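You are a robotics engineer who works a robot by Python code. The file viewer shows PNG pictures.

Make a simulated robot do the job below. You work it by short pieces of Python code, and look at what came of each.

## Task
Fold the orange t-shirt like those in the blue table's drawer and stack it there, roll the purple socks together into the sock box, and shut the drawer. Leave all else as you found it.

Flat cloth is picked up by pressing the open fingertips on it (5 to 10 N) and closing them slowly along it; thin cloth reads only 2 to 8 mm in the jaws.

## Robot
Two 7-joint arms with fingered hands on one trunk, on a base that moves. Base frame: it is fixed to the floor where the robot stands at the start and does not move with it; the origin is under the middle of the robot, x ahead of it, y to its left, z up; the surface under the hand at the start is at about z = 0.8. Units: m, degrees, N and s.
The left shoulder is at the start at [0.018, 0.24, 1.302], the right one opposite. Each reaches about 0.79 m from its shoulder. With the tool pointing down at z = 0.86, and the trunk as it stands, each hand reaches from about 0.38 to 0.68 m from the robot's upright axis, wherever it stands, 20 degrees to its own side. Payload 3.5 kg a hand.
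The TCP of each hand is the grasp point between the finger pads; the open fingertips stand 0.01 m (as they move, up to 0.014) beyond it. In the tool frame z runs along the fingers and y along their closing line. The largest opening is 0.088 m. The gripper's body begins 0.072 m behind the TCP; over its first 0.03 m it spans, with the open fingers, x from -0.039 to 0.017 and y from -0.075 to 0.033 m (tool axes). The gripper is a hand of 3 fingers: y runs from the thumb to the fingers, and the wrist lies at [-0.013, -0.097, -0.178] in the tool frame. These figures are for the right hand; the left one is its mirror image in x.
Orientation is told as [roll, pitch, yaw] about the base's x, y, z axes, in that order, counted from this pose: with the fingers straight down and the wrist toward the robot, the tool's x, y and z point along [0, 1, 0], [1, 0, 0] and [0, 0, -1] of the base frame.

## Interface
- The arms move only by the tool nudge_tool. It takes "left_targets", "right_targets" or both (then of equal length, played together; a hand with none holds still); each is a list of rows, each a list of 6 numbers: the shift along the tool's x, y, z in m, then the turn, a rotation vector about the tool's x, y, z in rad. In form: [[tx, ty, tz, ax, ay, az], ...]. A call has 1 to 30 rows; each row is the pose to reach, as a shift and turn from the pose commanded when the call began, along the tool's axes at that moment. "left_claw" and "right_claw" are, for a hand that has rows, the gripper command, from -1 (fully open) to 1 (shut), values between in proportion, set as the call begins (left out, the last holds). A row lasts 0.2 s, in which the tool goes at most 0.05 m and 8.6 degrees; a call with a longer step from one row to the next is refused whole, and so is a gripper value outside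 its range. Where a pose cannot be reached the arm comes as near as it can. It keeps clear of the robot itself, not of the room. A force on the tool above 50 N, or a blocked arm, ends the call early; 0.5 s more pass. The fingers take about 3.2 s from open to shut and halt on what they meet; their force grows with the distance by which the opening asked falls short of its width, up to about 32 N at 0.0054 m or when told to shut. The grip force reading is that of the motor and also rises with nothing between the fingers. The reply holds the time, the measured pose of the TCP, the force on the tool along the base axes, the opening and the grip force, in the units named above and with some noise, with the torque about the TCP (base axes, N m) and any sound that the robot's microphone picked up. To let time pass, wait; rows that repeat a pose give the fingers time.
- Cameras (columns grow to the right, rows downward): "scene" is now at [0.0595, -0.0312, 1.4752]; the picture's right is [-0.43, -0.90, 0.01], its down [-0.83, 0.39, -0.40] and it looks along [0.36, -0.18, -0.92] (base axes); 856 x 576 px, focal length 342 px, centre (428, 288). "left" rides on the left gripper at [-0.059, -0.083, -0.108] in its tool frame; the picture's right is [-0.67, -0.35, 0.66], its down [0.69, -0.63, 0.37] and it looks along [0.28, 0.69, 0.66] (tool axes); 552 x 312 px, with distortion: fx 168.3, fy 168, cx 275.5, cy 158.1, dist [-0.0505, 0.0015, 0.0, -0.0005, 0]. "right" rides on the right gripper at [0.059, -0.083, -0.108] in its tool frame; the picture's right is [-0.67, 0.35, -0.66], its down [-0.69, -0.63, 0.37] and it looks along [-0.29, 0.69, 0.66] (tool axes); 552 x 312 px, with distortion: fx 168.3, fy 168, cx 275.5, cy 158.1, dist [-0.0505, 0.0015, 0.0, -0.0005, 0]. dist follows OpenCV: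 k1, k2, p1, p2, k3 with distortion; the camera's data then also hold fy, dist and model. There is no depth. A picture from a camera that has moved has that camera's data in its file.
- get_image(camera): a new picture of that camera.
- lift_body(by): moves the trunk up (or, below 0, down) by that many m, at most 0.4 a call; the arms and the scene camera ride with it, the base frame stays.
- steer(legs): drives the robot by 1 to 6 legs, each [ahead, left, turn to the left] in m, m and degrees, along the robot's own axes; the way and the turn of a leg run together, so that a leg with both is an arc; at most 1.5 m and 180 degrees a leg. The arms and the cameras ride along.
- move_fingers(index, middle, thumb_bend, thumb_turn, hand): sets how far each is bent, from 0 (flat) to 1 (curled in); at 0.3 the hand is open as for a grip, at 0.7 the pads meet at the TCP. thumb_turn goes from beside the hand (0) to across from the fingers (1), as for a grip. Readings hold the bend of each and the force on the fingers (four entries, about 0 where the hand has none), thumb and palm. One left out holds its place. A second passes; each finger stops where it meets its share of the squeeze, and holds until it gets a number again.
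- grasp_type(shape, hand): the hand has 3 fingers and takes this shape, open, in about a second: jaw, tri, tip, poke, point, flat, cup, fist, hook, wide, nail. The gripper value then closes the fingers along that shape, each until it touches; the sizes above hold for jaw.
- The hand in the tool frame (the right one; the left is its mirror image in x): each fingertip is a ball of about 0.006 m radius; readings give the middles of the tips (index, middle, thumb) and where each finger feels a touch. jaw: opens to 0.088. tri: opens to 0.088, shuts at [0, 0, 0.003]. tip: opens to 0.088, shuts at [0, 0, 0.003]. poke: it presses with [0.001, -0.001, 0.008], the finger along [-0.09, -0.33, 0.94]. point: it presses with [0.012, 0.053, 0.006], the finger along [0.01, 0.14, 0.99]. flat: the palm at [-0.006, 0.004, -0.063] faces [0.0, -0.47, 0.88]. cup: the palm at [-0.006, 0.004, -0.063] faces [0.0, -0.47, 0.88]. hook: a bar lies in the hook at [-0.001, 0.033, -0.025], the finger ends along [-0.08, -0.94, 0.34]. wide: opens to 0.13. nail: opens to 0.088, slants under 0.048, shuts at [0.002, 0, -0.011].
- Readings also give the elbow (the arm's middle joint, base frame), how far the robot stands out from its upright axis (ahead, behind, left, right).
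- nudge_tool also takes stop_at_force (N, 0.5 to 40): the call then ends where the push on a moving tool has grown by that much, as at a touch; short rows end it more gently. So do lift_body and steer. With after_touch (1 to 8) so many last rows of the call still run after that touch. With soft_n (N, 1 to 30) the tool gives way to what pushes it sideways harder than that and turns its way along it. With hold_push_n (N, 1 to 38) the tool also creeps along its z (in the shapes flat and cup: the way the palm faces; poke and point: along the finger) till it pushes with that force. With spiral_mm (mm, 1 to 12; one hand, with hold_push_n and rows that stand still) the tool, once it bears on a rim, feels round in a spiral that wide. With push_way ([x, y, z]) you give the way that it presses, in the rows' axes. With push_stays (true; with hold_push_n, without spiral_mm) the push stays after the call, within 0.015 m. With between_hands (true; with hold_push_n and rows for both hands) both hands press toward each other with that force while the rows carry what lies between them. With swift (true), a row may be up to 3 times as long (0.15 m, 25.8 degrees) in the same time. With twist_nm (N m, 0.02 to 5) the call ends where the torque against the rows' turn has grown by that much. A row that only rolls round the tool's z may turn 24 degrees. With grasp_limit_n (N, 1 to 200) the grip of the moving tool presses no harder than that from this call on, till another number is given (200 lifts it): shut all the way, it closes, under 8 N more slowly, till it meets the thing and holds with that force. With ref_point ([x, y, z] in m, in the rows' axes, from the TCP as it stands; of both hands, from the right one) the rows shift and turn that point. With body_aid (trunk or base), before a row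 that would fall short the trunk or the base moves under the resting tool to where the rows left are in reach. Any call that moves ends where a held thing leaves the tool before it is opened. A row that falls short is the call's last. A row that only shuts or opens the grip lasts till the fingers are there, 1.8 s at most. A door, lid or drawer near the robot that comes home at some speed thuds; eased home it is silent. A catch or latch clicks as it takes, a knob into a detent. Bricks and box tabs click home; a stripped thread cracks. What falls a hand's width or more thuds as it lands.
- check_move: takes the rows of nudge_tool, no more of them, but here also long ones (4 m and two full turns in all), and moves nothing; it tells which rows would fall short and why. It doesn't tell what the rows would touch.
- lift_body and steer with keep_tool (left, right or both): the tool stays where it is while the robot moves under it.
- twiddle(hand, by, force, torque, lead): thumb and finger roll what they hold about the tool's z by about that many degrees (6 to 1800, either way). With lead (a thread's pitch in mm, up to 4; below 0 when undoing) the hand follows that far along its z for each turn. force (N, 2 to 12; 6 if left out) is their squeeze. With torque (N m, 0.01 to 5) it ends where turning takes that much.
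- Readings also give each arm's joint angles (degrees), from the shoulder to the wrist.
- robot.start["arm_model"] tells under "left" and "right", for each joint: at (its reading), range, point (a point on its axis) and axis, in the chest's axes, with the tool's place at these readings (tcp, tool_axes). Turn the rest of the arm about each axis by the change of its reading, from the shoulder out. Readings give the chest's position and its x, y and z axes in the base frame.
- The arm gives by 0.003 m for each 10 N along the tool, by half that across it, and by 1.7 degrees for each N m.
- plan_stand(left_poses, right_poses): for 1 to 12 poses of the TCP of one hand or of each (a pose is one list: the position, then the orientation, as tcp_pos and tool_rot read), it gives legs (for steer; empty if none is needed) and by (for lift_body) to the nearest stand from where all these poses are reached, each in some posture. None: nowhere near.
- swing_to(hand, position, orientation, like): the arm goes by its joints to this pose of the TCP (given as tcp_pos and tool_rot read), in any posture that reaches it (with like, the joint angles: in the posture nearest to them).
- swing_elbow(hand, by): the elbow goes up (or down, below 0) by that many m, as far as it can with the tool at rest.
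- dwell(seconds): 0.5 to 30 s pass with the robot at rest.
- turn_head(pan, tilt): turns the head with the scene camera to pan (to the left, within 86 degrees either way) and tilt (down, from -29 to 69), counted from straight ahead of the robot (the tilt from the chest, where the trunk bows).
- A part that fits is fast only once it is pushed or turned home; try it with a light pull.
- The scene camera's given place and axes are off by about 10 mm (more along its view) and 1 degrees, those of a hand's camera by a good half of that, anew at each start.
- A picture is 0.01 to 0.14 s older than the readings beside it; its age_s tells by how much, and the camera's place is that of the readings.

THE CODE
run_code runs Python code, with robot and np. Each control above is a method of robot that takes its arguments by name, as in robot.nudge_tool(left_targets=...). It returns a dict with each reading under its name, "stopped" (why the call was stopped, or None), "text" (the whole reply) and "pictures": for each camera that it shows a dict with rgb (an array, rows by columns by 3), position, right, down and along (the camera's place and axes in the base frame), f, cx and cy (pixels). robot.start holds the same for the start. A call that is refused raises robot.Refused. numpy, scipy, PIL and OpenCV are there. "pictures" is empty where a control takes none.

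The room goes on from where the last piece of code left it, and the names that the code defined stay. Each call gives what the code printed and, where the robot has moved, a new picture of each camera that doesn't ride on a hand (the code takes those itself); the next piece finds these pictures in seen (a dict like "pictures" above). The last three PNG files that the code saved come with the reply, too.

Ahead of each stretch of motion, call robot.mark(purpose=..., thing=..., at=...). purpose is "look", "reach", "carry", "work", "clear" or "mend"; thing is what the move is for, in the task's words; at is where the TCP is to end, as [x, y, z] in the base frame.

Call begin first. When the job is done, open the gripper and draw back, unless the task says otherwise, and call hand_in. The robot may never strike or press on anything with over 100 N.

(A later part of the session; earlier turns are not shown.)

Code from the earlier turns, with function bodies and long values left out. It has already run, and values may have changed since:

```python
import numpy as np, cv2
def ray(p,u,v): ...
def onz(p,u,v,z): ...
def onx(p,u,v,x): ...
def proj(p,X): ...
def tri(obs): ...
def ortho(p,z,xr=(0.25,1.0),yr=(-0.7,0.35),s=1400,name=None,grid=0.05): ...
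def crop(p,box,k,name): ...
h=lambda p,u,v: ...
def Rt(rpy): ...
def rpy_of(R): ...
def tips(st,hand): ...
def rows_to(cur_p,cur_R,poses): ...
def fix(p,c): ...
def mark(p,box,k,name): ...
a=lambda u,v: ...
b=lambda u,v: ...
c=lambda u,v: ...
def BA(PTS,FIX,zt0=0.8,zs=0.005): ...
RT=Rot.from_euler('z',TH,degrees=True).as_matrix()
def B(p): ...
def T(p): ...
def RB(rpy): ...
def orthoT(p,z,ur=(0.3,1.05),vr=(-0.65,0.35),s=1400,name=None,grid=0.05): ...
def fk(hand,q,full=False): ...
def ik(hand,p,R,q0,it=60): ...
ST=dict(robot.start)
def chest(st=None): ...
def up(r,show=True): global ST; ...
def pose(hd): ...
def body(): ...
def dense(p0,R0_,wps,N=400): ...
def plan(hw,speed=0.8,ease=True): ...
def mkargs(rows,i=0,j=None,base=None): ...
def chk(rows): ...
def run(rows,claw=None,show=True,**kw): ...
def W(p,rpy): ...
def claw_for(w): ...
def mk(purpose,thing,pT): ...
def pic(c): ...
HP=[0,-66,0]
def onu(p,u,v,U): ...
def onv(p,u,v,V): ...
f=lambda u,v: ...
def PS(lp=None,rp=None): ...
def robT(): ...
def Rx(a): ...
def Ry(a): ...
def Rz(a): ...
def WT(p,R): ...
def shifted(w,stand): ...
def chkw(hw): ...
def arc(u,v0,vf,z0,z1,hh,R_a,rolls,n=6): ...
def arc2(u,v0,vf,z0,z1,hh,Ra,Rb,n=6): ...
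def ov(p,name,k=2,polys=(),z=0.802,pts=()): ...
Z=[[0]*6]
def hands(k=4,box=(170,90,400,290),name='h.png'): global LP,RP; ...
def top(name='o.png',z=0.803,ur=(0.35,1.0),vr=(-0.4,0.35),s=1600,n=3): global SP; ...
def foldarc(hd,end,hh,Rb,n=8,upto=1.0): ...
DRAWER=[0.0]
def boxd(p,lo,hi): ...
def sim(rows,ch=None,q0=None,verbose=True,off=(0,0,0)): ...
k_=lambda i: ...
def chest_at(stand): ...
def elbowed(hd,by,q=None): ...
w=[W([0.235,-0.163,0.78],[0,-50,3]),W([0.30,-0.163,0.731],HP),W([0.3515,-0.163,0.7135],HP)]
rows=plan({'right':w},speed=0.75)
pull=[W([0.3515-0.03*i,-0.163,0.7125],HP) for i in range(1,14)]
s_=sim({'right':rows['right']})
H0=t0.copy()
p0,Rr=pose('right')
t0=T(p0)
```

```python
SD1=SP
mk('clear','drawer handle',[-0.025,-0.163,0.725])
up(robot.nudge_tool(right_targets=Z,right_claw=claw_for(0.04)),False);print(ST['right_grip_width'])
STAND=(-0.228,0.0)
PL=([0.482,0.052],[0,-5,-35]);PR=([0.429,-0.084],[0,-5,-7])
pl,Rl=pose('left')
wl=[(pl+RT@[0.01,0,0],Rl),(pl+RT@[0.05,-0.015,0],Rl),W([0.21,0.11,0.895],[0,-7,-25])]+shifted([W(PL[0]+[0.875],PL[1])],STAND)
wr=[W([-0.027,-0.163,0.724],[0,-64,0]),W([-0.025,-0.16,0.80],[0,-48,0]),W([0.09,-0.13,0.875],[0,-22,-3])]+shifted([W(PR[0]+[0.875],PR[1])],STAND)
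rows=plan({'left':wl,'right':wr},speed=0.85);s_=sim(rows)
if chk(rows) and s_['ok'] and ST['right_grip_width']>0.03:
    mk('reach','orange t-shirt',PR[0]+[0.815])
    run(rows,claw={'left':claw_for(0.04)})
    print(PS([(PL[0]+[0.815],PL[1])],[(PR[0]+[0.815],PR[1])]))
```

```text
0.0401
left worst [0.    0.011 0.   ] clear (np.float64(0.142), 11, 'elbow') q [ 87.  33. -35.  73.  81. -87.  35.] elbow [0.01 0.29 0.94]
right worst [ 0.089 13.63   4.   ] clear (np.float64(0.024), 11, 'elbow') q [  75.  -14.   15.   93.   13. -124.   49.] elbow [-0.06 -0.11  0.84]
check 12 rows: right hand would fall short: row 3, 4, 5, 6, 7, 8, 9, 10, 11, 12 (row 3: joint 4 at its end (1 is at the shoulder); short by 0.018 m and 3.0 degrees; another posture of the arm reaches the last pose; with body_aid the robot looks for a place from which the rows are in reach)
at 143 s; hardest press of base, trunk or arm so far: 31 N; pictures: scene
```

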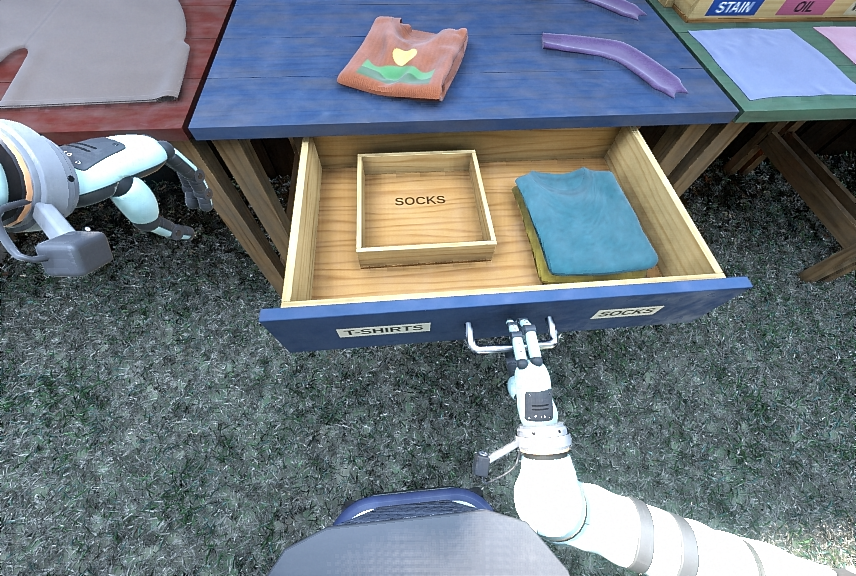

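```python
wl=[(pl+RT@[0.003,0,0],Rl),(pl+RT@[0.02,-0.005,0],Rl),(pl+RT@[0.06,-0.02,0],Rl),W([0.22,0.11,0.895],[0,-7,-25])]+shifted([W(PL[0]+[0.875],PL[1])],STAND)
wr=[W([-0.025,-0.163,0.724],[0,-66,0]),W([-0.018,-0.155,0.80],[0,-66,2]),W([0.05,-0.14,0.85],[0,-58,3]),W([0.16,-0.11,0.885],[0,-32,0])]+shifted([W(PR[0]+[0.875],PR[1])],STAND)
rows=plan({'left':wl,'right':wr},speed=0.85);s_=sim(rows);chk(rows)
dn=plan({'left':wl+shifted([W(PL[0]+[0.813],PL[1])],STAND),'right':wr+shifted([W(PR[0]+[0.813],PR[1])],STAND)})
sim({k:v[-1:] for k,v in dn.items()},q0=s_,off=chest_at(STAND))
```

```text
left worst [0.    0.023 2.   ] clear (np.float64(0.142), 13, 'elbow') q [ 87.  33. -35.  73.  81. -87.  35.] elbow [0.01 0.29 0.94]
right worst [ 0.181 51.881 13.   ] clear (np.float64(0.072), 11, 'wrist') q [   9.  -20.    9.  141. -161.   59.  136.] elbow [-0.33 -0.14  0.71]
check 14 rows: right hand would fall short: row 4, 5, 6, 7, 8, 9, 10, 11, 12, 13, 14 (row 4: joint 4 at its end (1 is at the shoulder); short by 0.026 m and 2.0 degrees; another posture of the arm reaches the last pose; with body_aid the robot looks for a place from which the rows are in reach)
left worst [0.    0.011 0.   ] clear (np.float64(0.088), 0, 'cam') q [ 81.  32. -36.  73.  75. -80.  32.] elbow [0.18 0.3  0.9 ]
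right worst [ 0.073 47.531  0.   ] clear (np.float64(-0.065), 0, 'elbow') q [  42.  -20.   30.   99. -161.   59.  121.] elbow [-0.   -0.12  0.74]
at 143 s; hardest press of base, trunk or arm so far: 31 N; pictures: scene
```

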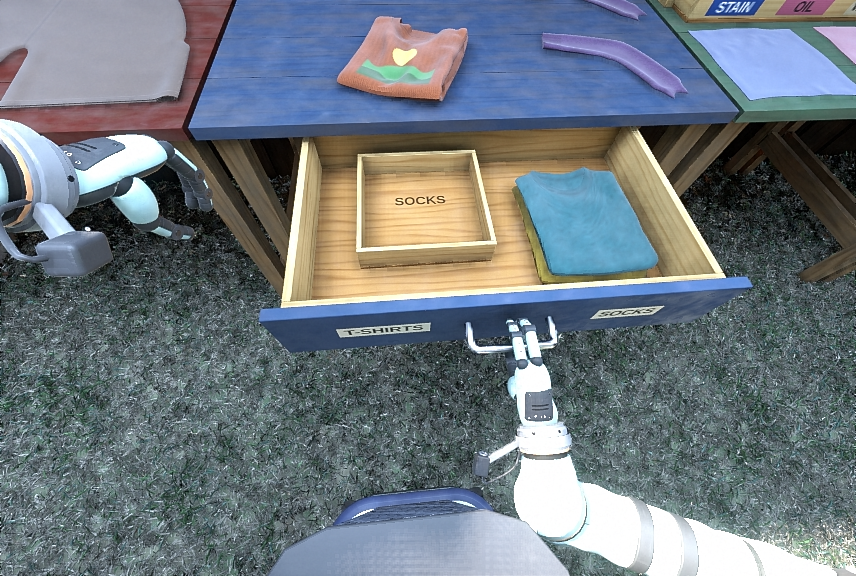

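```python
for q4 in (130,140,144):
    q=list(ST['right_joint angles']);q[3]=q4;pts=fk('right',q,True)[2];print(q4,np.linalg.norm(pts[5]-pts[1]))
cp,cR=chest();print(T(cp+cR@fk('right',ST['right_joint angles'],True)[2][1]))
cands={
'a':[W([-0.022,-0.163,0.724],[0,-66,0]),W([-0.005,-0.14,0.79],[0,-62,25]),W([0.07,-0.12,0.84],[0,-45,35]),W([0.17,-0.10,0.88],[0,-22,20])],
'b':[W([-0.022,-0.163,0.724],[0,-66,0]),W([-0.005,-0.10,0.79],[0,-60,0]),W([0.07,-0.07,0.84],[0,-45,0]),W([0.17,-0.07,0.88],[0,-22,-3])],
'c':[W([-0.022,-0.163,0.724],[0,-64,0]),W([0.0,-0.14,0.785],[0,-50,5]),W([0.08,-0.11,0.825],[0,-36,5]),W([0.18,-0.09,0.865],[0,-18,0])],
'd':[W([-0.022,-0.163,0.724],[0,-64,0]),W([0.002,-0.12,0.785],[0,-62,8]),W([0.09,-0.10,0.82],[0,-48,8]),W([0.19,-0.09,0.865],[0,-24,0])]}
for k,w in cands.items():
    rows=plan({'right':w+shifted([W(PR[0]+[0.875],PR[1])],STAND)},speed=0.85);print(k);sim(rows);print(chkw(rows))
```

```text
130 0.30091567603304037
140 0.25562880426648016
144 0.23695889366965966
[-0.3005 -0.24    0.9955]
a
right worst [0.02  2.687 6.   ] clear (np.float64(-0.001), 14, 'elbow') q [  73.   -0.    0.   93.   35. -133.   69.] elbow [-0.04 -0.17  0.83]
right hand would fall short: row 6, 7, 8, 9, 10, 11, 12, 13, 14, 15, 16, 17 (row 6: joint 4 at its end (1 is at the shoulder); short by 0.025 m and 6.0 degrees; another posture of the arm reaches the last pose; with body_aid the r
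b
right worst [0.001 0.074 4.   ] clear (np.float64(0.029), 11, 'elbow') q [  75.  -16.   17.   94.   10. -122.   46.] elbow [-0.07 -0.1   0.84]
every row is in reach
c
right worst [0.032 7.58  4.   ] clear (np.float64(0.032), 10, 'elbow') q [  76.  -17.   19.   94.    8. -121.   44.] elbow [-0.07 -0.09  0.84]
right hand would fall short: row 3, 4, 5, 6, 7, 8, 9, 10, 11 (row 3: joint 4 at its end (1 is at the shoulder); short by 0.017 m and 3.0 degrees; another posture of the arm reaches the last pose; with body_aid the robot looks for 
d
right worst [0.004 0.56  3.   ] clear (np.float64(0.034), 11, 'elbow') q [  76.  -19.   20.   94.    6. -120.   42.] elbow [-0.07 -0.09  0.84]
every row is in reach
at 143 s; hardest press of base, trunk or arm so far: 31 N; pictures: scene
```

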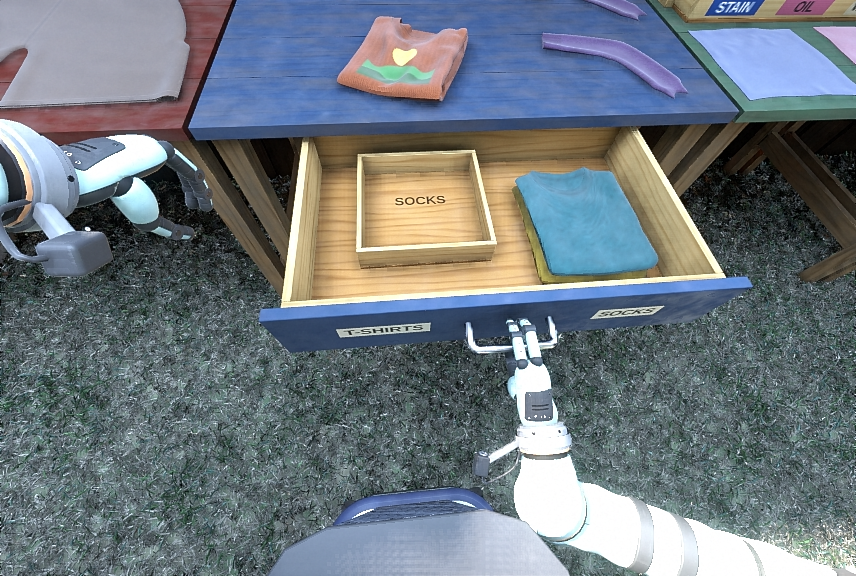

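```python
wr=[W([-0.027,-0.160,0.724],[0,-66,0]),W([-0.010,-0.095,0.79],[0,-61,0]),W([0.07,-0.068,0.84],[0,-46,0]),W([0.17,-0.07,0.88],[0,-24,-3])]+shifted([W(PR[0]+[0.875],[0,-12,-7])],STAND)
wl=[(pl+RT@[0.003,0,0],Rl),(pl+RT@[0.03,0.0,0],Rl),(pl+RT@[0.09,-0.015,0],Rl),W([0.24,0.11,0.895],[0,-7,-25])]+shifted([W(PL[0]+[0.875],PL[1])],STAND)
rows=plan({'left':wl,'right':wr},speed=0.8);s_=sim(rows)
if chk(rows) and s_['ok']:
    mk('reach','orange t-shirt',PR[0]+[0.815])
    run(rows)
    ez=ST['right_elbow'][2]
    if ez<0.93: up(robot.swing_elbow(hand='right',by=round(0.98-ez,3)))
```

```text
left worst [0.    0.023 2.   ] clear (np.float64(0.142), 12, 'elbow') q [ 87.  33. -35.  73.  81. -87.  35.] elbow [0.01 0.29 0.94]
right worst [0.    0.078 4.   ] clear (np.float64(0.027), 12, 'elbow') q [  70.  -16.   13.   99.    6. -114.   43.] elbow [-0.08 -0.1   0.82]
check 13 rows: every row is in reach
t 146.2 stopped: None
  left T [0.302  0.0489 0.8751] [  0.2  -5.  -34.8] F [-1.5, 0.9, 0.0] w 0.0212 gf 0.1 q [87.3, 33.9, -34.6, 74.0, 80.7, -87.4, 36.3] elb [0.01 0.3  0.94]
  right T [ 0.2455 -0.0859  0.8781] [ -0.  -11.9  -6.5] F [1.4, 2.3, 2.2] w 0.0401 gf 0.0 q [70.3, 9.6, -12.1, 99.7, 41.8, -129.9, 78.2] elb [-0.04 -0.22  0.83]
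  * left joints allow a turn about the tool's z of: [50.0, -100.0]
  * right joints allow a turn about the tool's z of: [60.0, -150.0]
  * hardest press of base, trunk or arm so far: 31 N
  * stops so far: 1
t 147.7 stopped: None
  left T [0.3016 0.0487 0.8756] [  0.3  -5.1 -34.8] F [-0.6, -0.3, -1.2] w 0.0212 gf 0.1 q [87.1, 33.9, -34.7, 74.0, 80.5, -87.2, 36.1] elb [0.01 0.3  0.94]
  right T [ 0.2449 -0.0863  0.8783] [  0.1 -12.   -6.7] F [1.4, 1.3, 0.1] w 0.0401 gf 0.1 q [93.5, 45.6, -58.0, 101.0, 72.8, -109.1, 110.6] elb [-0.   -0.35  0.98]
  * hardest press of base, trunk or arm so far: 31 N
  * stops so far: 1
at 148 s; hardest press of base, trunk or arm so far: 31 N; pictures: scene
```

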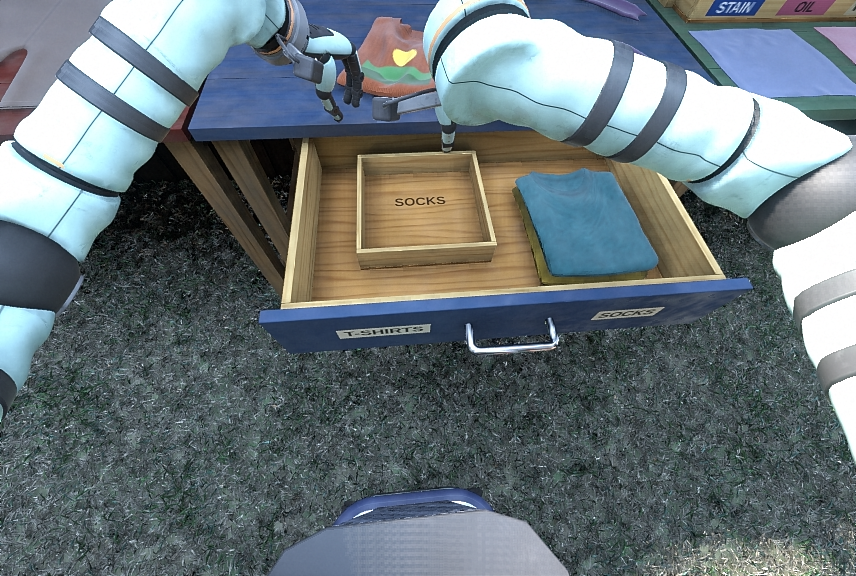

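```python
up(robot.steer(legs=[[0.18,0.0,0.3]]));print(robT())
top(z=0.695,ur=(0.0,0.5),vr=(-0.55,0.2),s=2000,name='a.png');SD2=SP
hands(2,(60,0,500,312))
PL_=orthoT(LP,0.81,(0.36,0.6),(-0.16,0.14),3000,'b.png',0.02)
```

```text
t 149.9 stopped: None
  left T [0.4823 0.0524 0.8758] [  0.3  -5.1 -34.4] F [0.4, -1.0, -1.2] w 0.0212 gf 0.1 q [87.1, 33.9, -34.7, 74.1, 80.6, -87.3, 36.2] elb [0.19 0.3  0.94]
  right T [ 0.4267 -0.0827  0.8784] [  0.1 -12.   -6.3] F [1.2, -0.7, 2.5] w 0.0401 gf 0.1 q [93.5, 45.6, -57.9, 100.9, 72.9, -109.1, 110.5] elb [ 0.18 -0.34  0.98]
  * hardest press of base, trunk or arm so far: 31 N
  * stops so far: 1
(array([-0.2281, -0.0071]), -0.09999999999999964)
at 150 s; hardest press of base, trunk or arm so far: 31 N; pictures: scene, a.png, h.png, b.png
```

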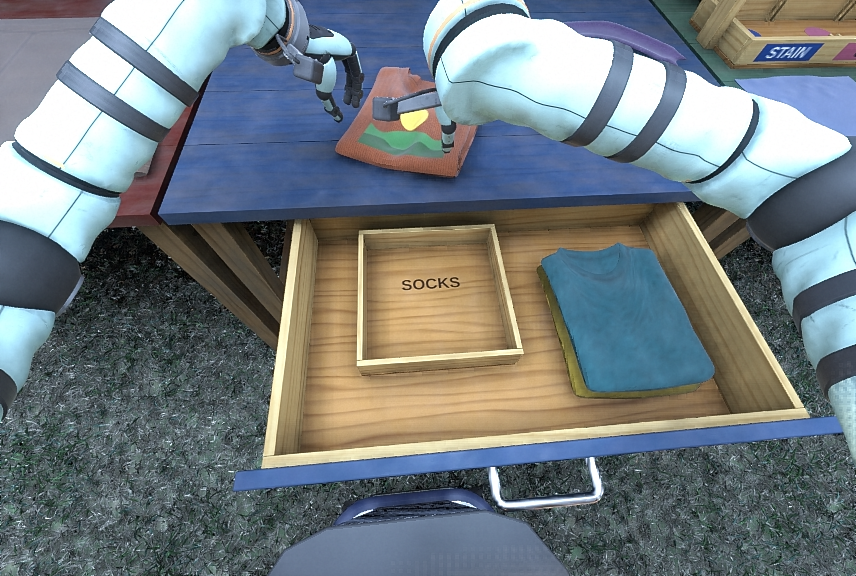

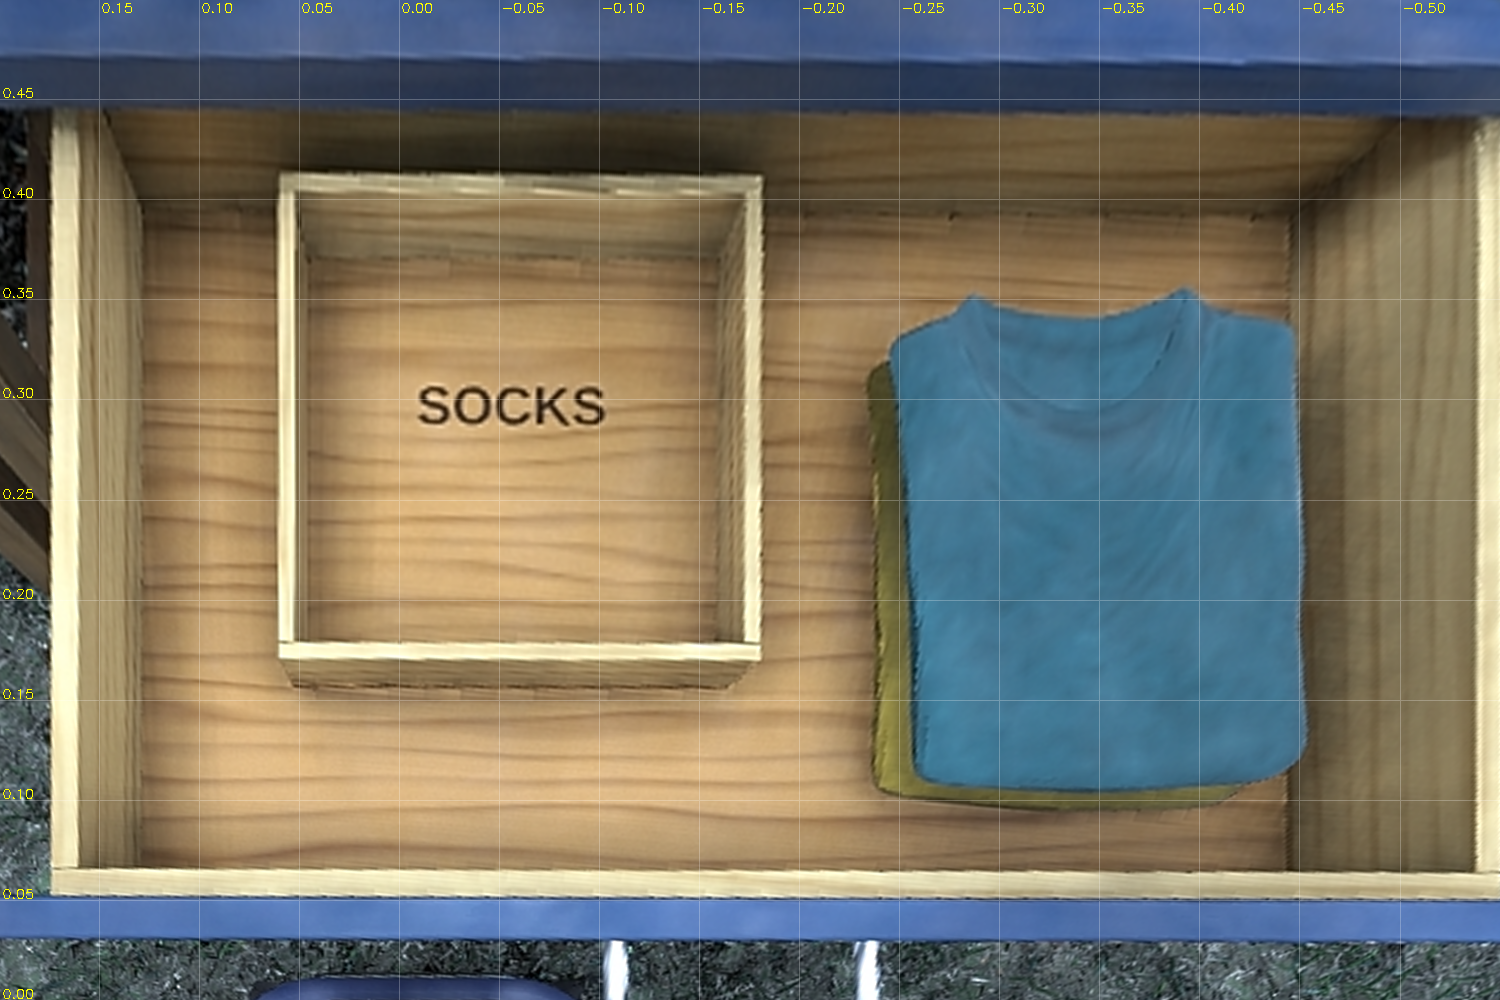

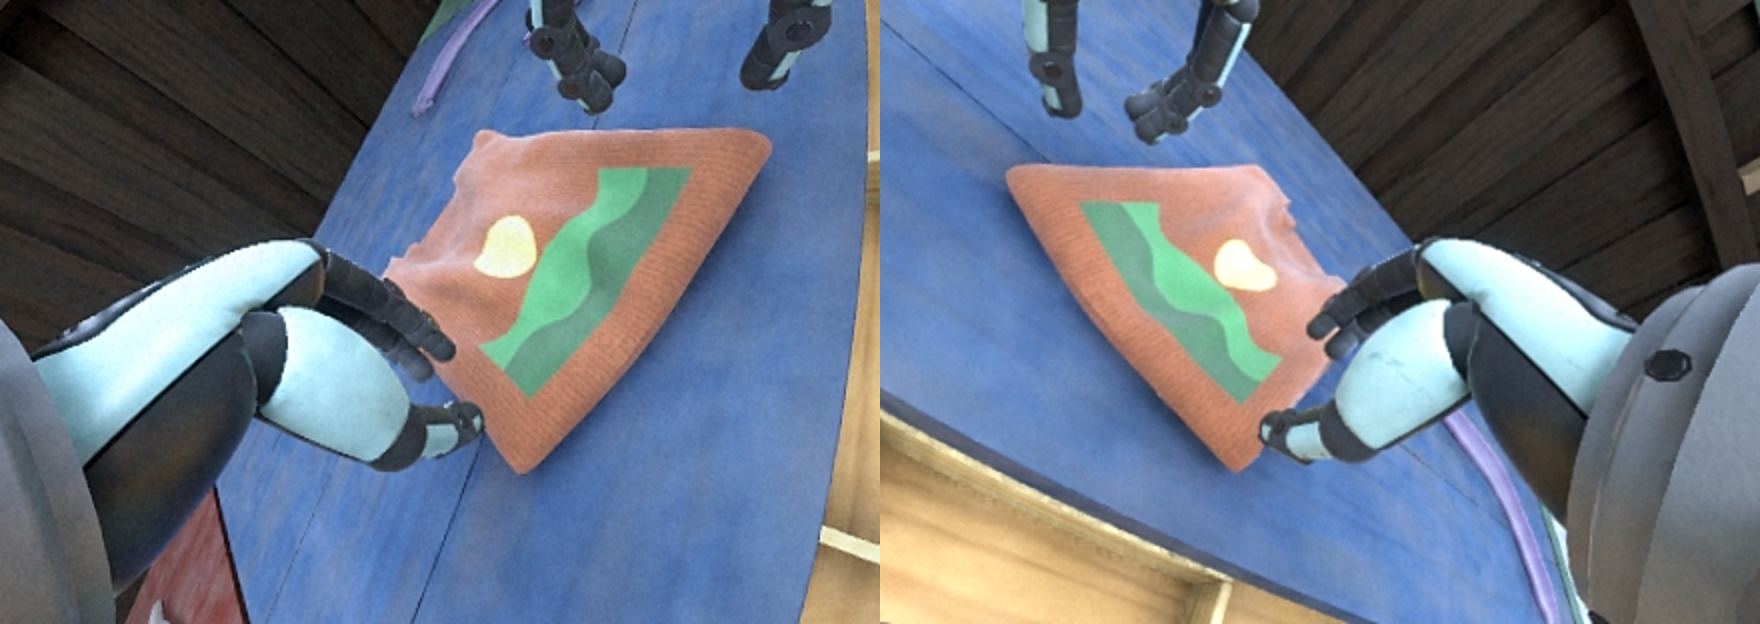

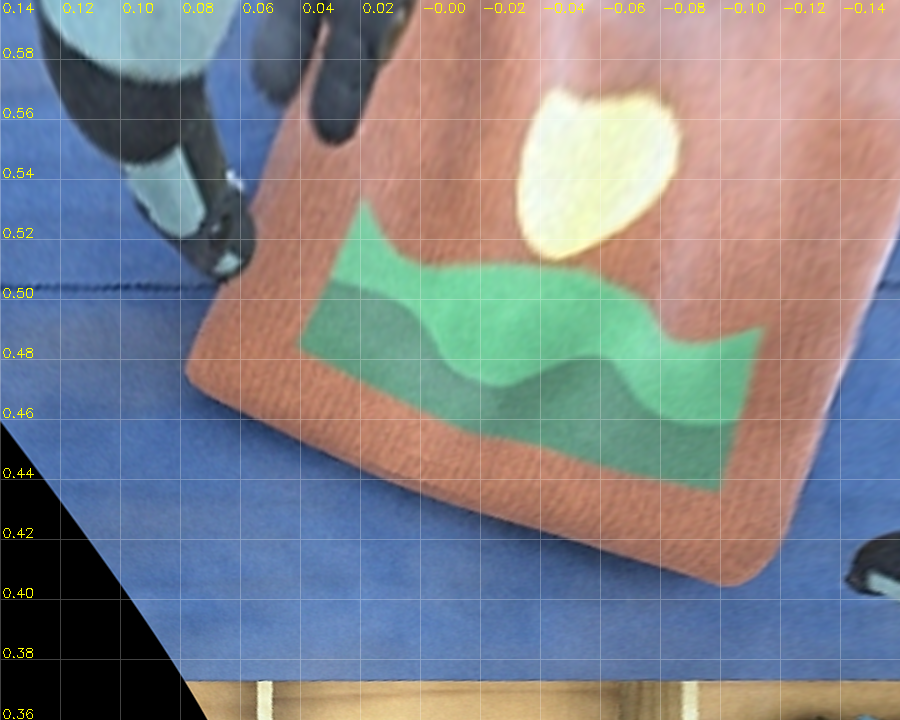

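```python
PL=([0.474,0.053],[0,-5,-35]);PR=([0.425,-0.083],[0,-5,-7])
rows=plan({'left':[W(PL[0]+[0.845],PL[1]),W(PL[0]+[0.8145],PL[1])],'right':[W(PR[0]+[0.845],PR[1]),W(PR[0]+[0.8145],PR[1])]},speed=0.3);s_=sim(rows)
if chk(rows) and s_['ok']:
    run(rows,claw={'left':claw_for(0.04)})
    up(robot.nudge_tool(left_targets=Z*6,right_targets=Z*6,hold_push_n=7))
    print(T(tips(ST,'left')),T(tips(ST,'right')))
    hands(2,(60,0,500,312))
```

```text
left worst [0.    0.021 4.   ] clear (np.float64(0.09), 5, 'cam') q [ 80.  33. -36.  76.  75. -81.  34.] elbow [0.18 0.31 0.9 ]
right worst [0.    0.034 1.   ] clear (np.float64(0.094), 5, 'cam') q [  89.   43.  -60.   96.   72. -104.  108.] elbow [ 0.18 -0.34  0.95]
check 6 rows: every row is in reach
t 151.6 stopped: None
  left T [0.4738 0.0533 0.8154] [  0.3  -5.2 -34.9] F [0.7, 0.5, 5.0] w 0.0391 gf 0.0 q [80.0, 33.3, -35.9, 76.7, 74.8, -80.9, 33.9] elb [0.17 0.31 0.9 ]
  right T [ 0.4246 -0.0834  0.8155] [-0.2 -5.1 -7.2] F [1.7, 0.7, 4.1] w 0.0403 gf 0.1 q [88.9, 42.9, -59.5, 96.1, 71.9, -105.1, 108.3] elb [ 0.18 -0.34  0.96]
  * left joints allow a turn about the tool's z of: [60.0, -110.0]
  * right joints allow a turn about the tool's z of: [50.0, -140.0]
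  * hardest press of base, trunk or arm so far: 31 N
  * stops so far: 1
t 153.0 stopped: None
  left T [0.4739 0.053  0.8147] [  0.3  -5.3 -34.9] F [0.1, 0.0, 7.0] w 0.0399 gf 0.1 q [79.9, 33.2, -35.9, 76.7, 74.6, -80.5, 33.7] elb [0.17 0.31 0.9 ]
  right T [ 0.425  -0.0833  0.8144] [-0.2 -5.3 -7.3] F [1.1, -0.5, 6.3] w 0.0403 gf 0.0 q [88.8, 42.7, -59.6, 95.8, 71.5, -104.9, 108.2] elb [ 0.18 -0.34  0.95]
  * left joints allow a turn about the tool's z of: [60.0, -110.0]
  * right joints allow a turn about the tool's z of: [50.0, -140.0]
  * hardest press of base, trunk or arm so far: 31 N
  * stops so far: 1
[[0.4918 0.0333 0.8142]
 [0.5002 0.0452 0.8143]
 [0.4513 0.0685 0.8109]] [[ 0.4513 -0.0818  0.8137]
 [ 0.4497 -0.0962  0.8141]
 [ 0.3982 -0.0797  0.8101]]
at 153 s; hardest press of base, trunk or arm so far: 31 N; pictures: scene, h.png
```

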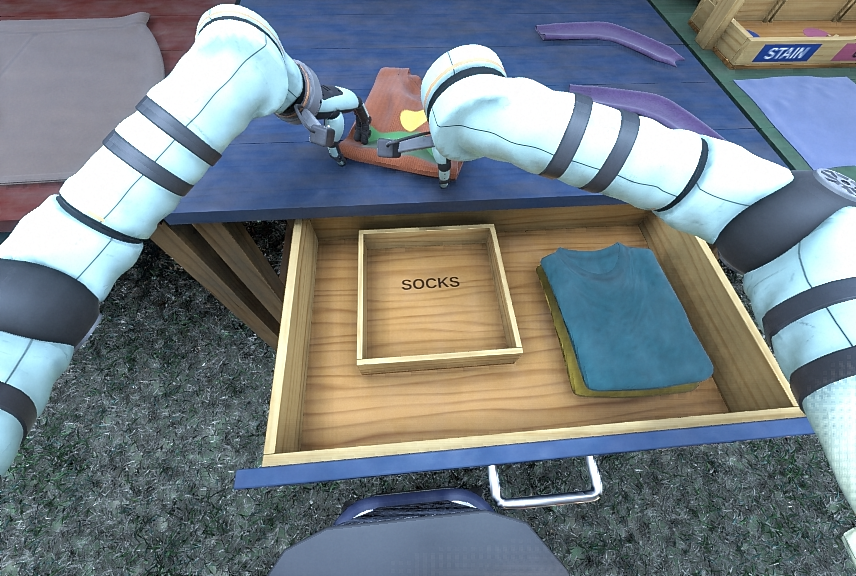

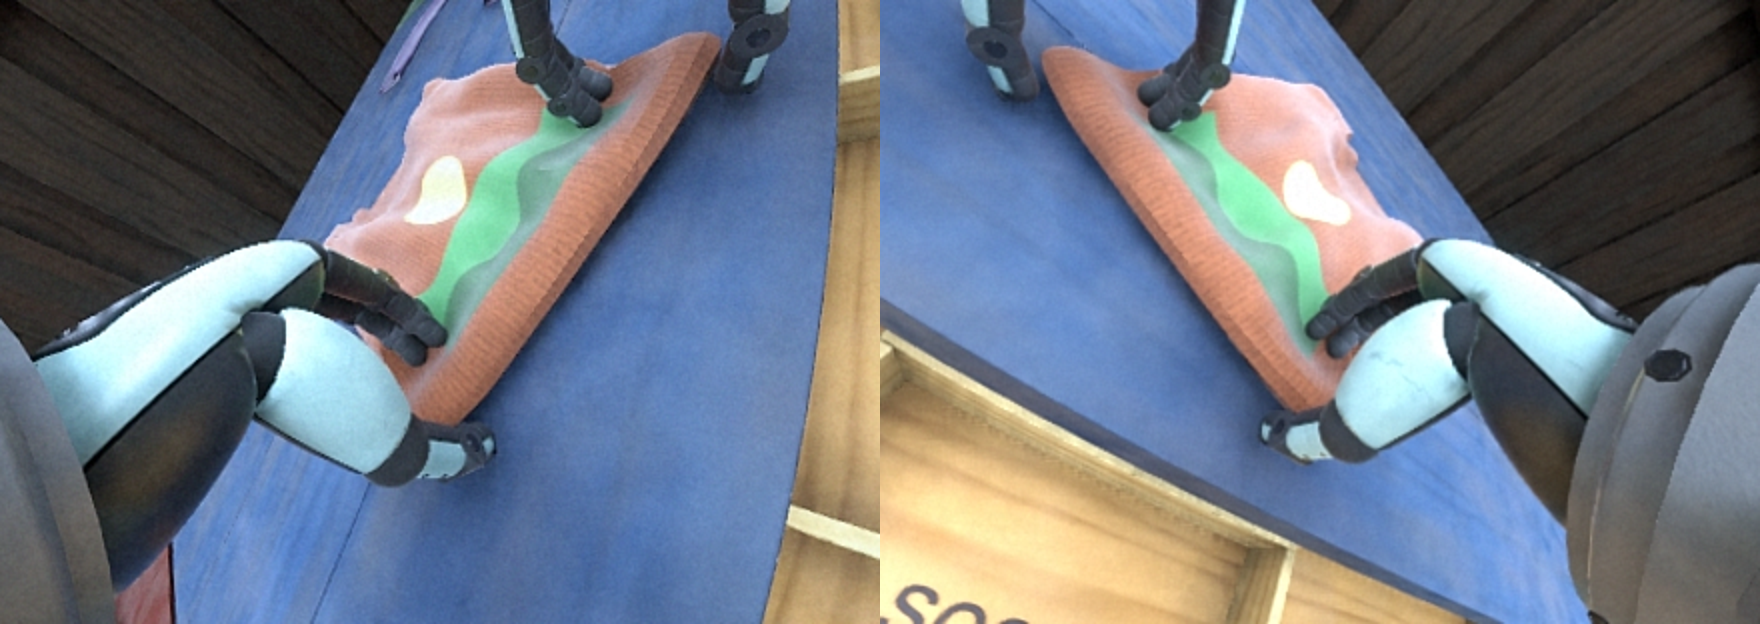

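```python
up(robot.nudge_tool(left_targets=Z*10,right_targets=Z*10,left_claw=1,right_claw=1,hold_push_n=6))
print(ST['left_fingertips'],ST['right_fingertips'])
hands(2,(60,0,500,312))
```

```text
t 156.9 stopped: None
  left T [0.4734 0.0533 0.8179] [  0.   -5.  -34.9] F [-0.3, 0.1, 6.1] w 0.0 gf 31.9 q [80.3, 33.3, -35.8, 76.6, 75.5, -81.4, 34.1] elb [0.18 0.31 0.9 ]
  right T [ 0.4244 -0.0822  0.8165] [-0.2 -5.1 -7.2] F [1.5, 1.0, 6.5] w 0.0 gf 32.2 q [89.1, 42.8, -59.4, 96.0, 72.1, -105.3, 108.3] elb [ 0.18 -0.34  0.96]
  * left joints allow a turn about the tool's z of: [60.0, -110.0]
  * right joints allow a turn about the tool's z of: [50.0, -140.0]
  * hardest press of base, trunk or arm so far: 31 N
  * stops so far: 1
[[-0.0058, 0.0024, 0.0044], [0.0077, 0.0027, 0.0027], [-0.0003, -0.0102, 0.0032]] [[0.0047, 0.0033, 0.0037], [-0.0087, 0.0048, 0.0029], [0.0005, -0.01, 0.0022]]
at 157 s; hardest press of base, trunk or arm so far: 31 N; pictures: scene, h.png
```

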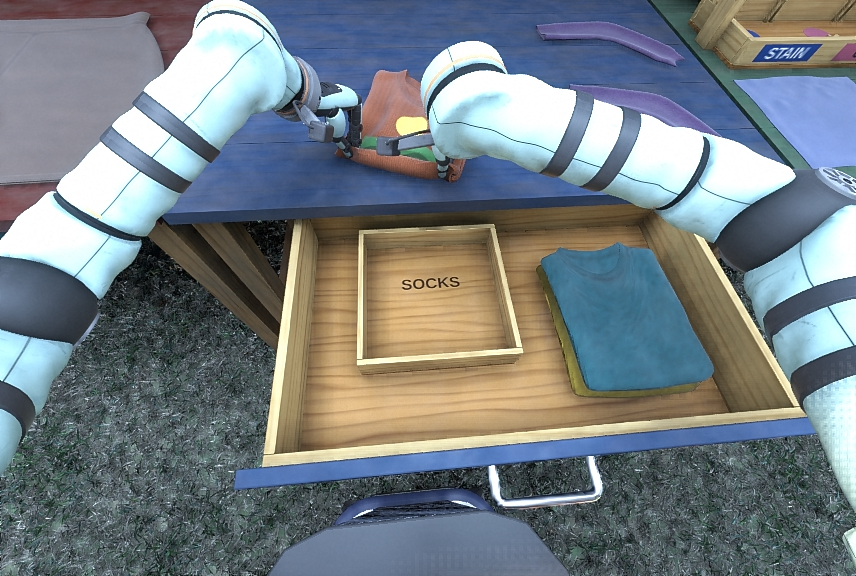

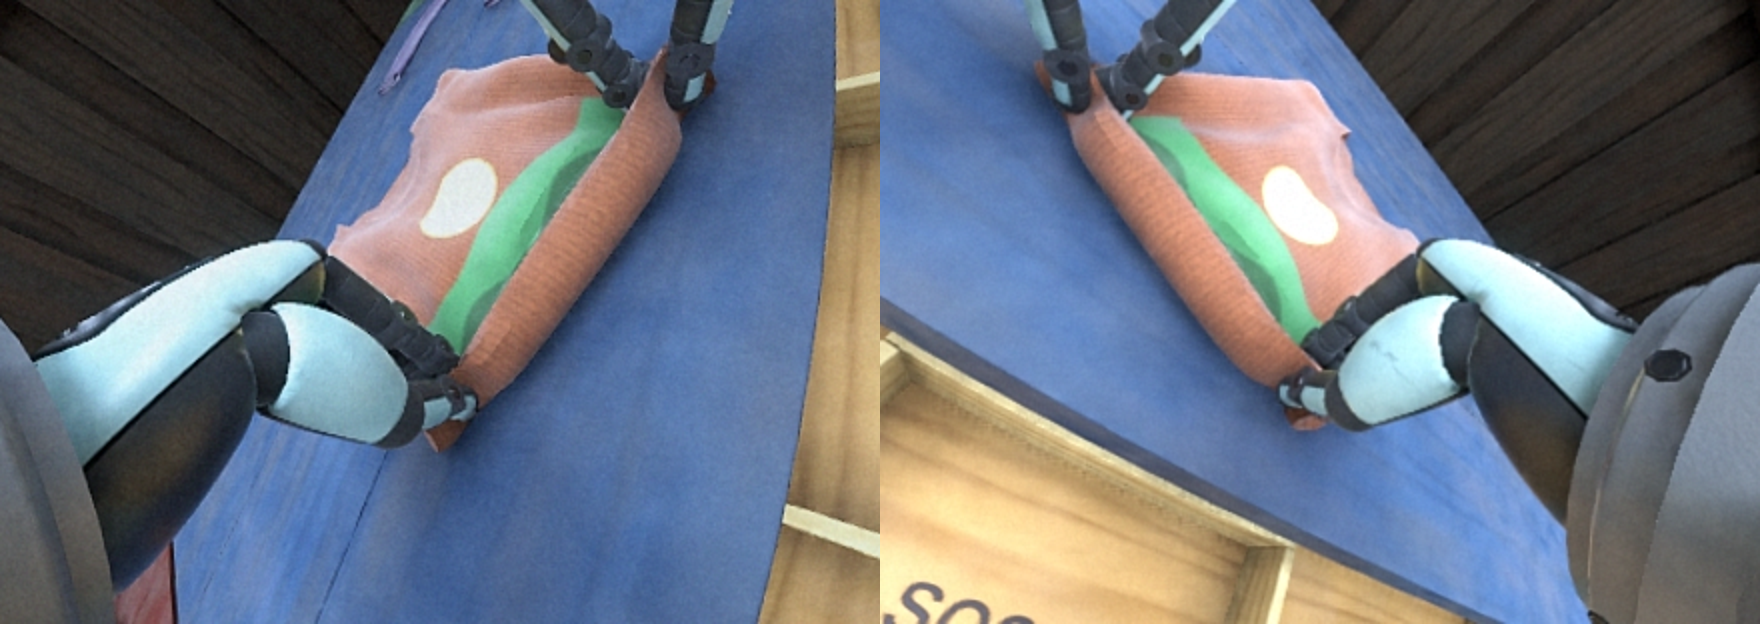

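```python
def pair(c,ang,pitch,half=0.0725,toe=14):
    l=Rz(ang)@[0,half,0];c=np.array(c,float)
    return W(c+l,[0,pitch,ang-toe]),W(c-l,[0,pitch,ang+toe])
def pairs(L):
    P=[pair(*a) for a in L];return {'left':[p[0] for p in P],'right':[p[1] for p in P]}
rows=plan(pairs([([0.442,-0.013,0.86],-18,-10),([0.425,-0.009,0.95],-8,-20),([0.42,-0.007,1.045],0,-28)]),speed=0.5);s_=sim(rows)
if chk(rows) and s_['ok']:
    mk('carry','orange t-shirt',[0.125,-0.413,0.735])
    run(rows);hands(2,(60,0,500,312));SP=pic('scene')
```

```text
left worst [ 0.    0.04 10.  ] clear (np.float64(0.103), 0, 'cam') q [  92.   42.  -30.  106.   69. -106.   79.] elbow [0.19 0.33 0.98]
right worst [ 0.     0.037 10.   ] clear (np.float64(0.107), 0, 'cam') q [100.  55. -45. 107.  73. -93.  84.] elbow [ 0.17 -0.38  1.04]
check 11 rows: every row is in reach
t 163.2 stopped: None
  left T [0.4205 0.065  1.0429] [  0.2 -27.9 -14.1] F [1.2, -0.8, -0.6] w 0.0 gf 31.8 q [91.9, 42.7, -30.1, 106.0, 69.8, -106.9, 79.7] elb [0.18 0.33 0.98]
  right T [ 0.421  -0.0808  1.0425] [  0.3 -28.1  14. ] F [2.0, 0.8, 3.8] w 0.0 gf 32.2 q [100.0, 55.6, -45.2, 107.4, 72.9, -92.6, 84.0] elb [ 0.17 -0.38  1.04]
  * left joints allow a turn about the tool's z of: [150.0, -50.0]
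  * right joints allow a turn about the tool's z of: [60.0, -150.0]
  * hardest press of base, trunk or arm so far: 31 N
  * stops so far: 1
at 164 s; hardest press of base, trunk or arm so far: 31 N; pictures: scene, h.png
```

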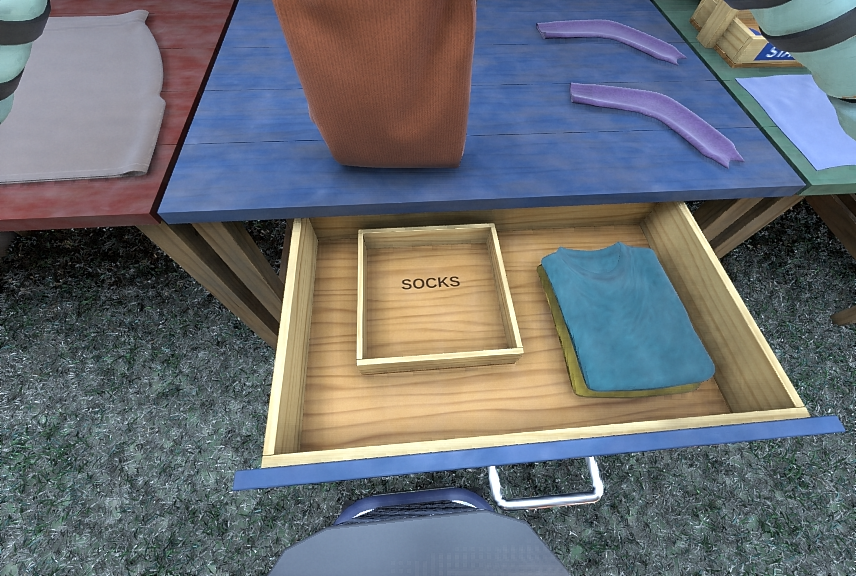

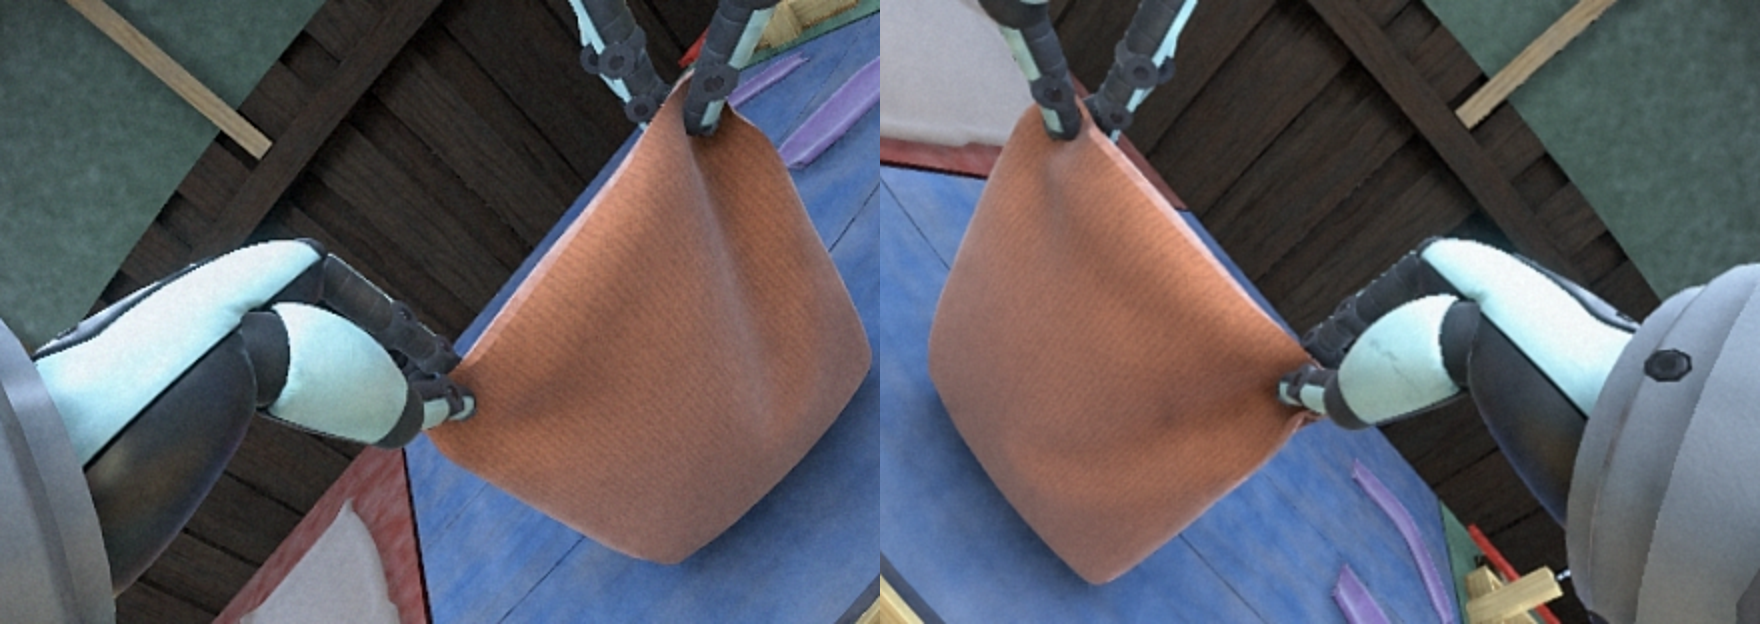

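```python
X1=tri([(LP,396,281),(RP,77,172),(SP,339,165)]);X2=tri([(LP,495,180),(RP,162,291.5),(SP,461,167)])
print(T(X1[0]),X1[1],T(X2[0]),X2[1])
```

```text
[0.4316 0.0751 0.8354] [0.0036, 0.0159, 0.0137] [ 0.436  -0.1124  0.8076] [0.004, 0.004, 0.0034]
at 164 s; hardest press of base, trunk or arm so far: 31 N; pictures: none, as the robot has not moved
```

```python
up(robot.steer(legs=[[-0.095,-0.327,0.0]]));print(robT())
hands(2,(60,0,500,312));SP=pic('scene');SD3=SP
```

```text
t 169.4 stopped: None
  left T [ 0.3252 -0.2623  1.0436] [ -0.  -27.9 -13.9] F [-0.3, -1.6, -1.5] w 0.0 gf 32.0 q [91.9, 42.7, -29.9, 106.0, 69.9, -106.8, 79.7] elb [0.09 0.01 0.98]
  right T [ 0.326  -0.408   1.0421] [  0.3 -28.   14.1] F [0.3, -0.2, 3.0] w 0.0 gf 32.1 q [100.0, 55.6, -45.3, 107.4, 73.1, -92.7, 84.0] elb [ 0.07 -0.71  1.04]
  * hardest press of base, trunk or arm so far: 31 N
  * stops so far: 1
(array([-0.3208, -0.3319]), 0.0)
at 170 s; hardest press of base, trunk or arm so far: 31 N; pictures: scene, h.png
```

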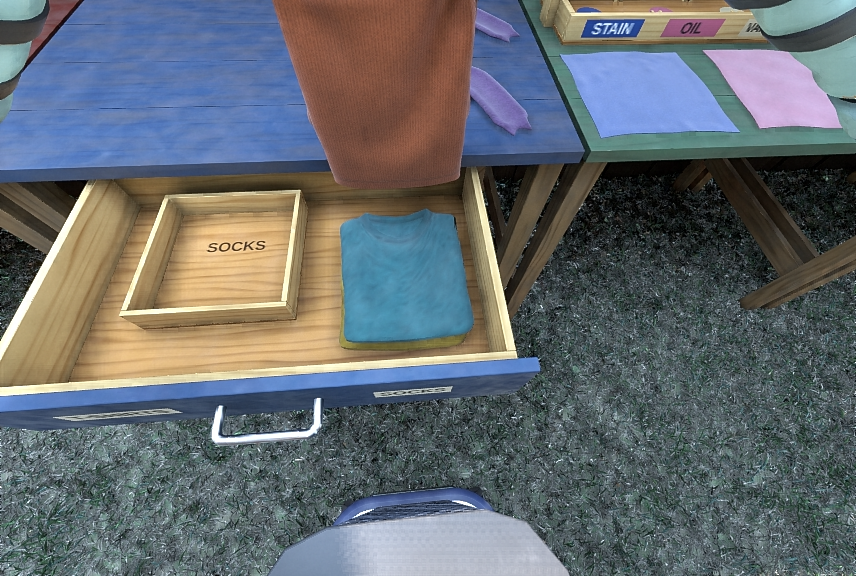

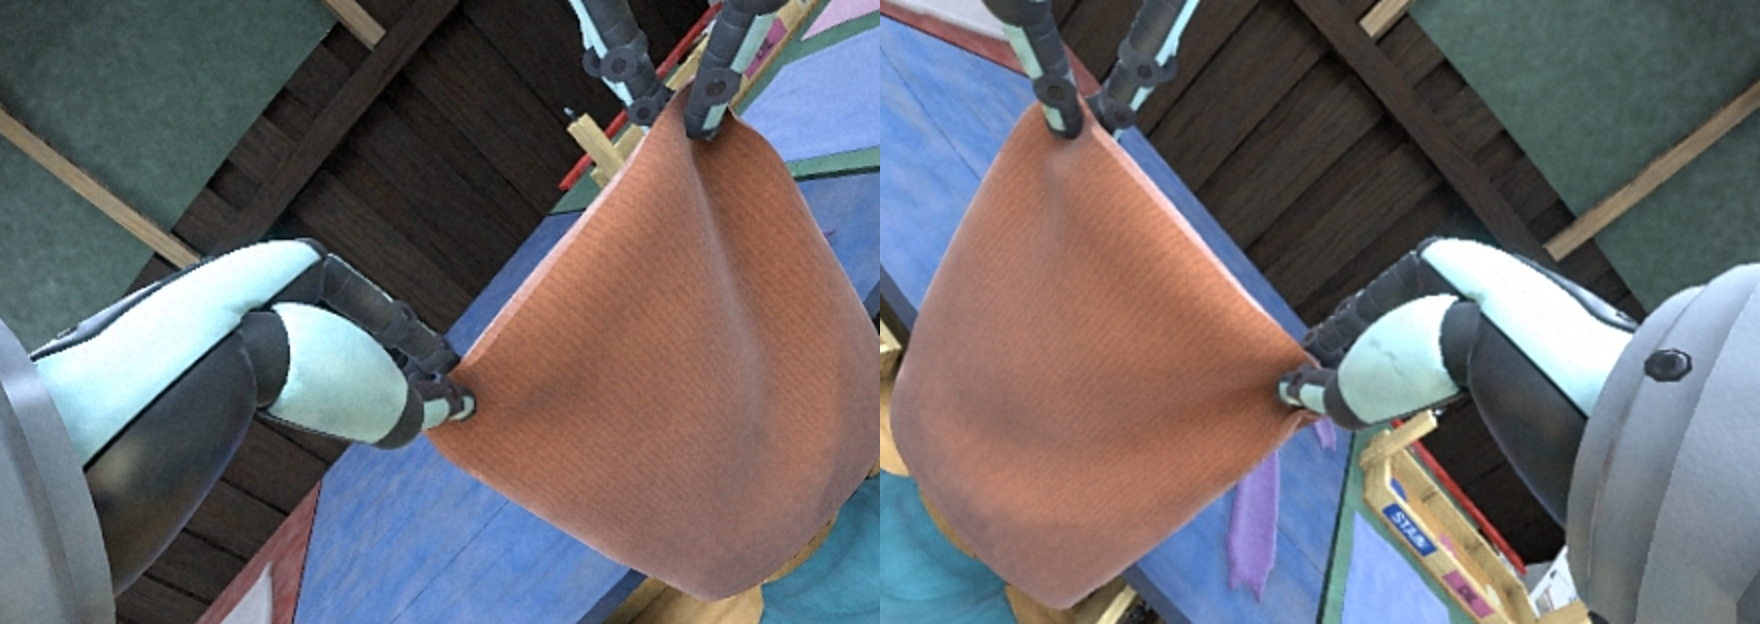

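```python
X1=tri([(LP,417.5,299),(SP,337,184)]);X2=tri([(RP,142,304),(SP,459,181)])
print(T(X1[0]),X1[1],T(X2[0]),X2[1])
orthoT(SP,0.707,(0.0,0.5),(-0.55,-0.1),2000,'a.png')
orthoT(SD2,0.707,(0.0,0.5),(-0.55,-0.1),2000,'b.png')
```

```text
[ 0.3239 -0.2529  0.7968] [0.0034, 0.0034] [ 0.3247 -0.4318  0.7915] [0.0023, 0.0023]
at 170 s; hardest press of base, trunk or arm so far: 31 N; pictures: a.png, b.png
```

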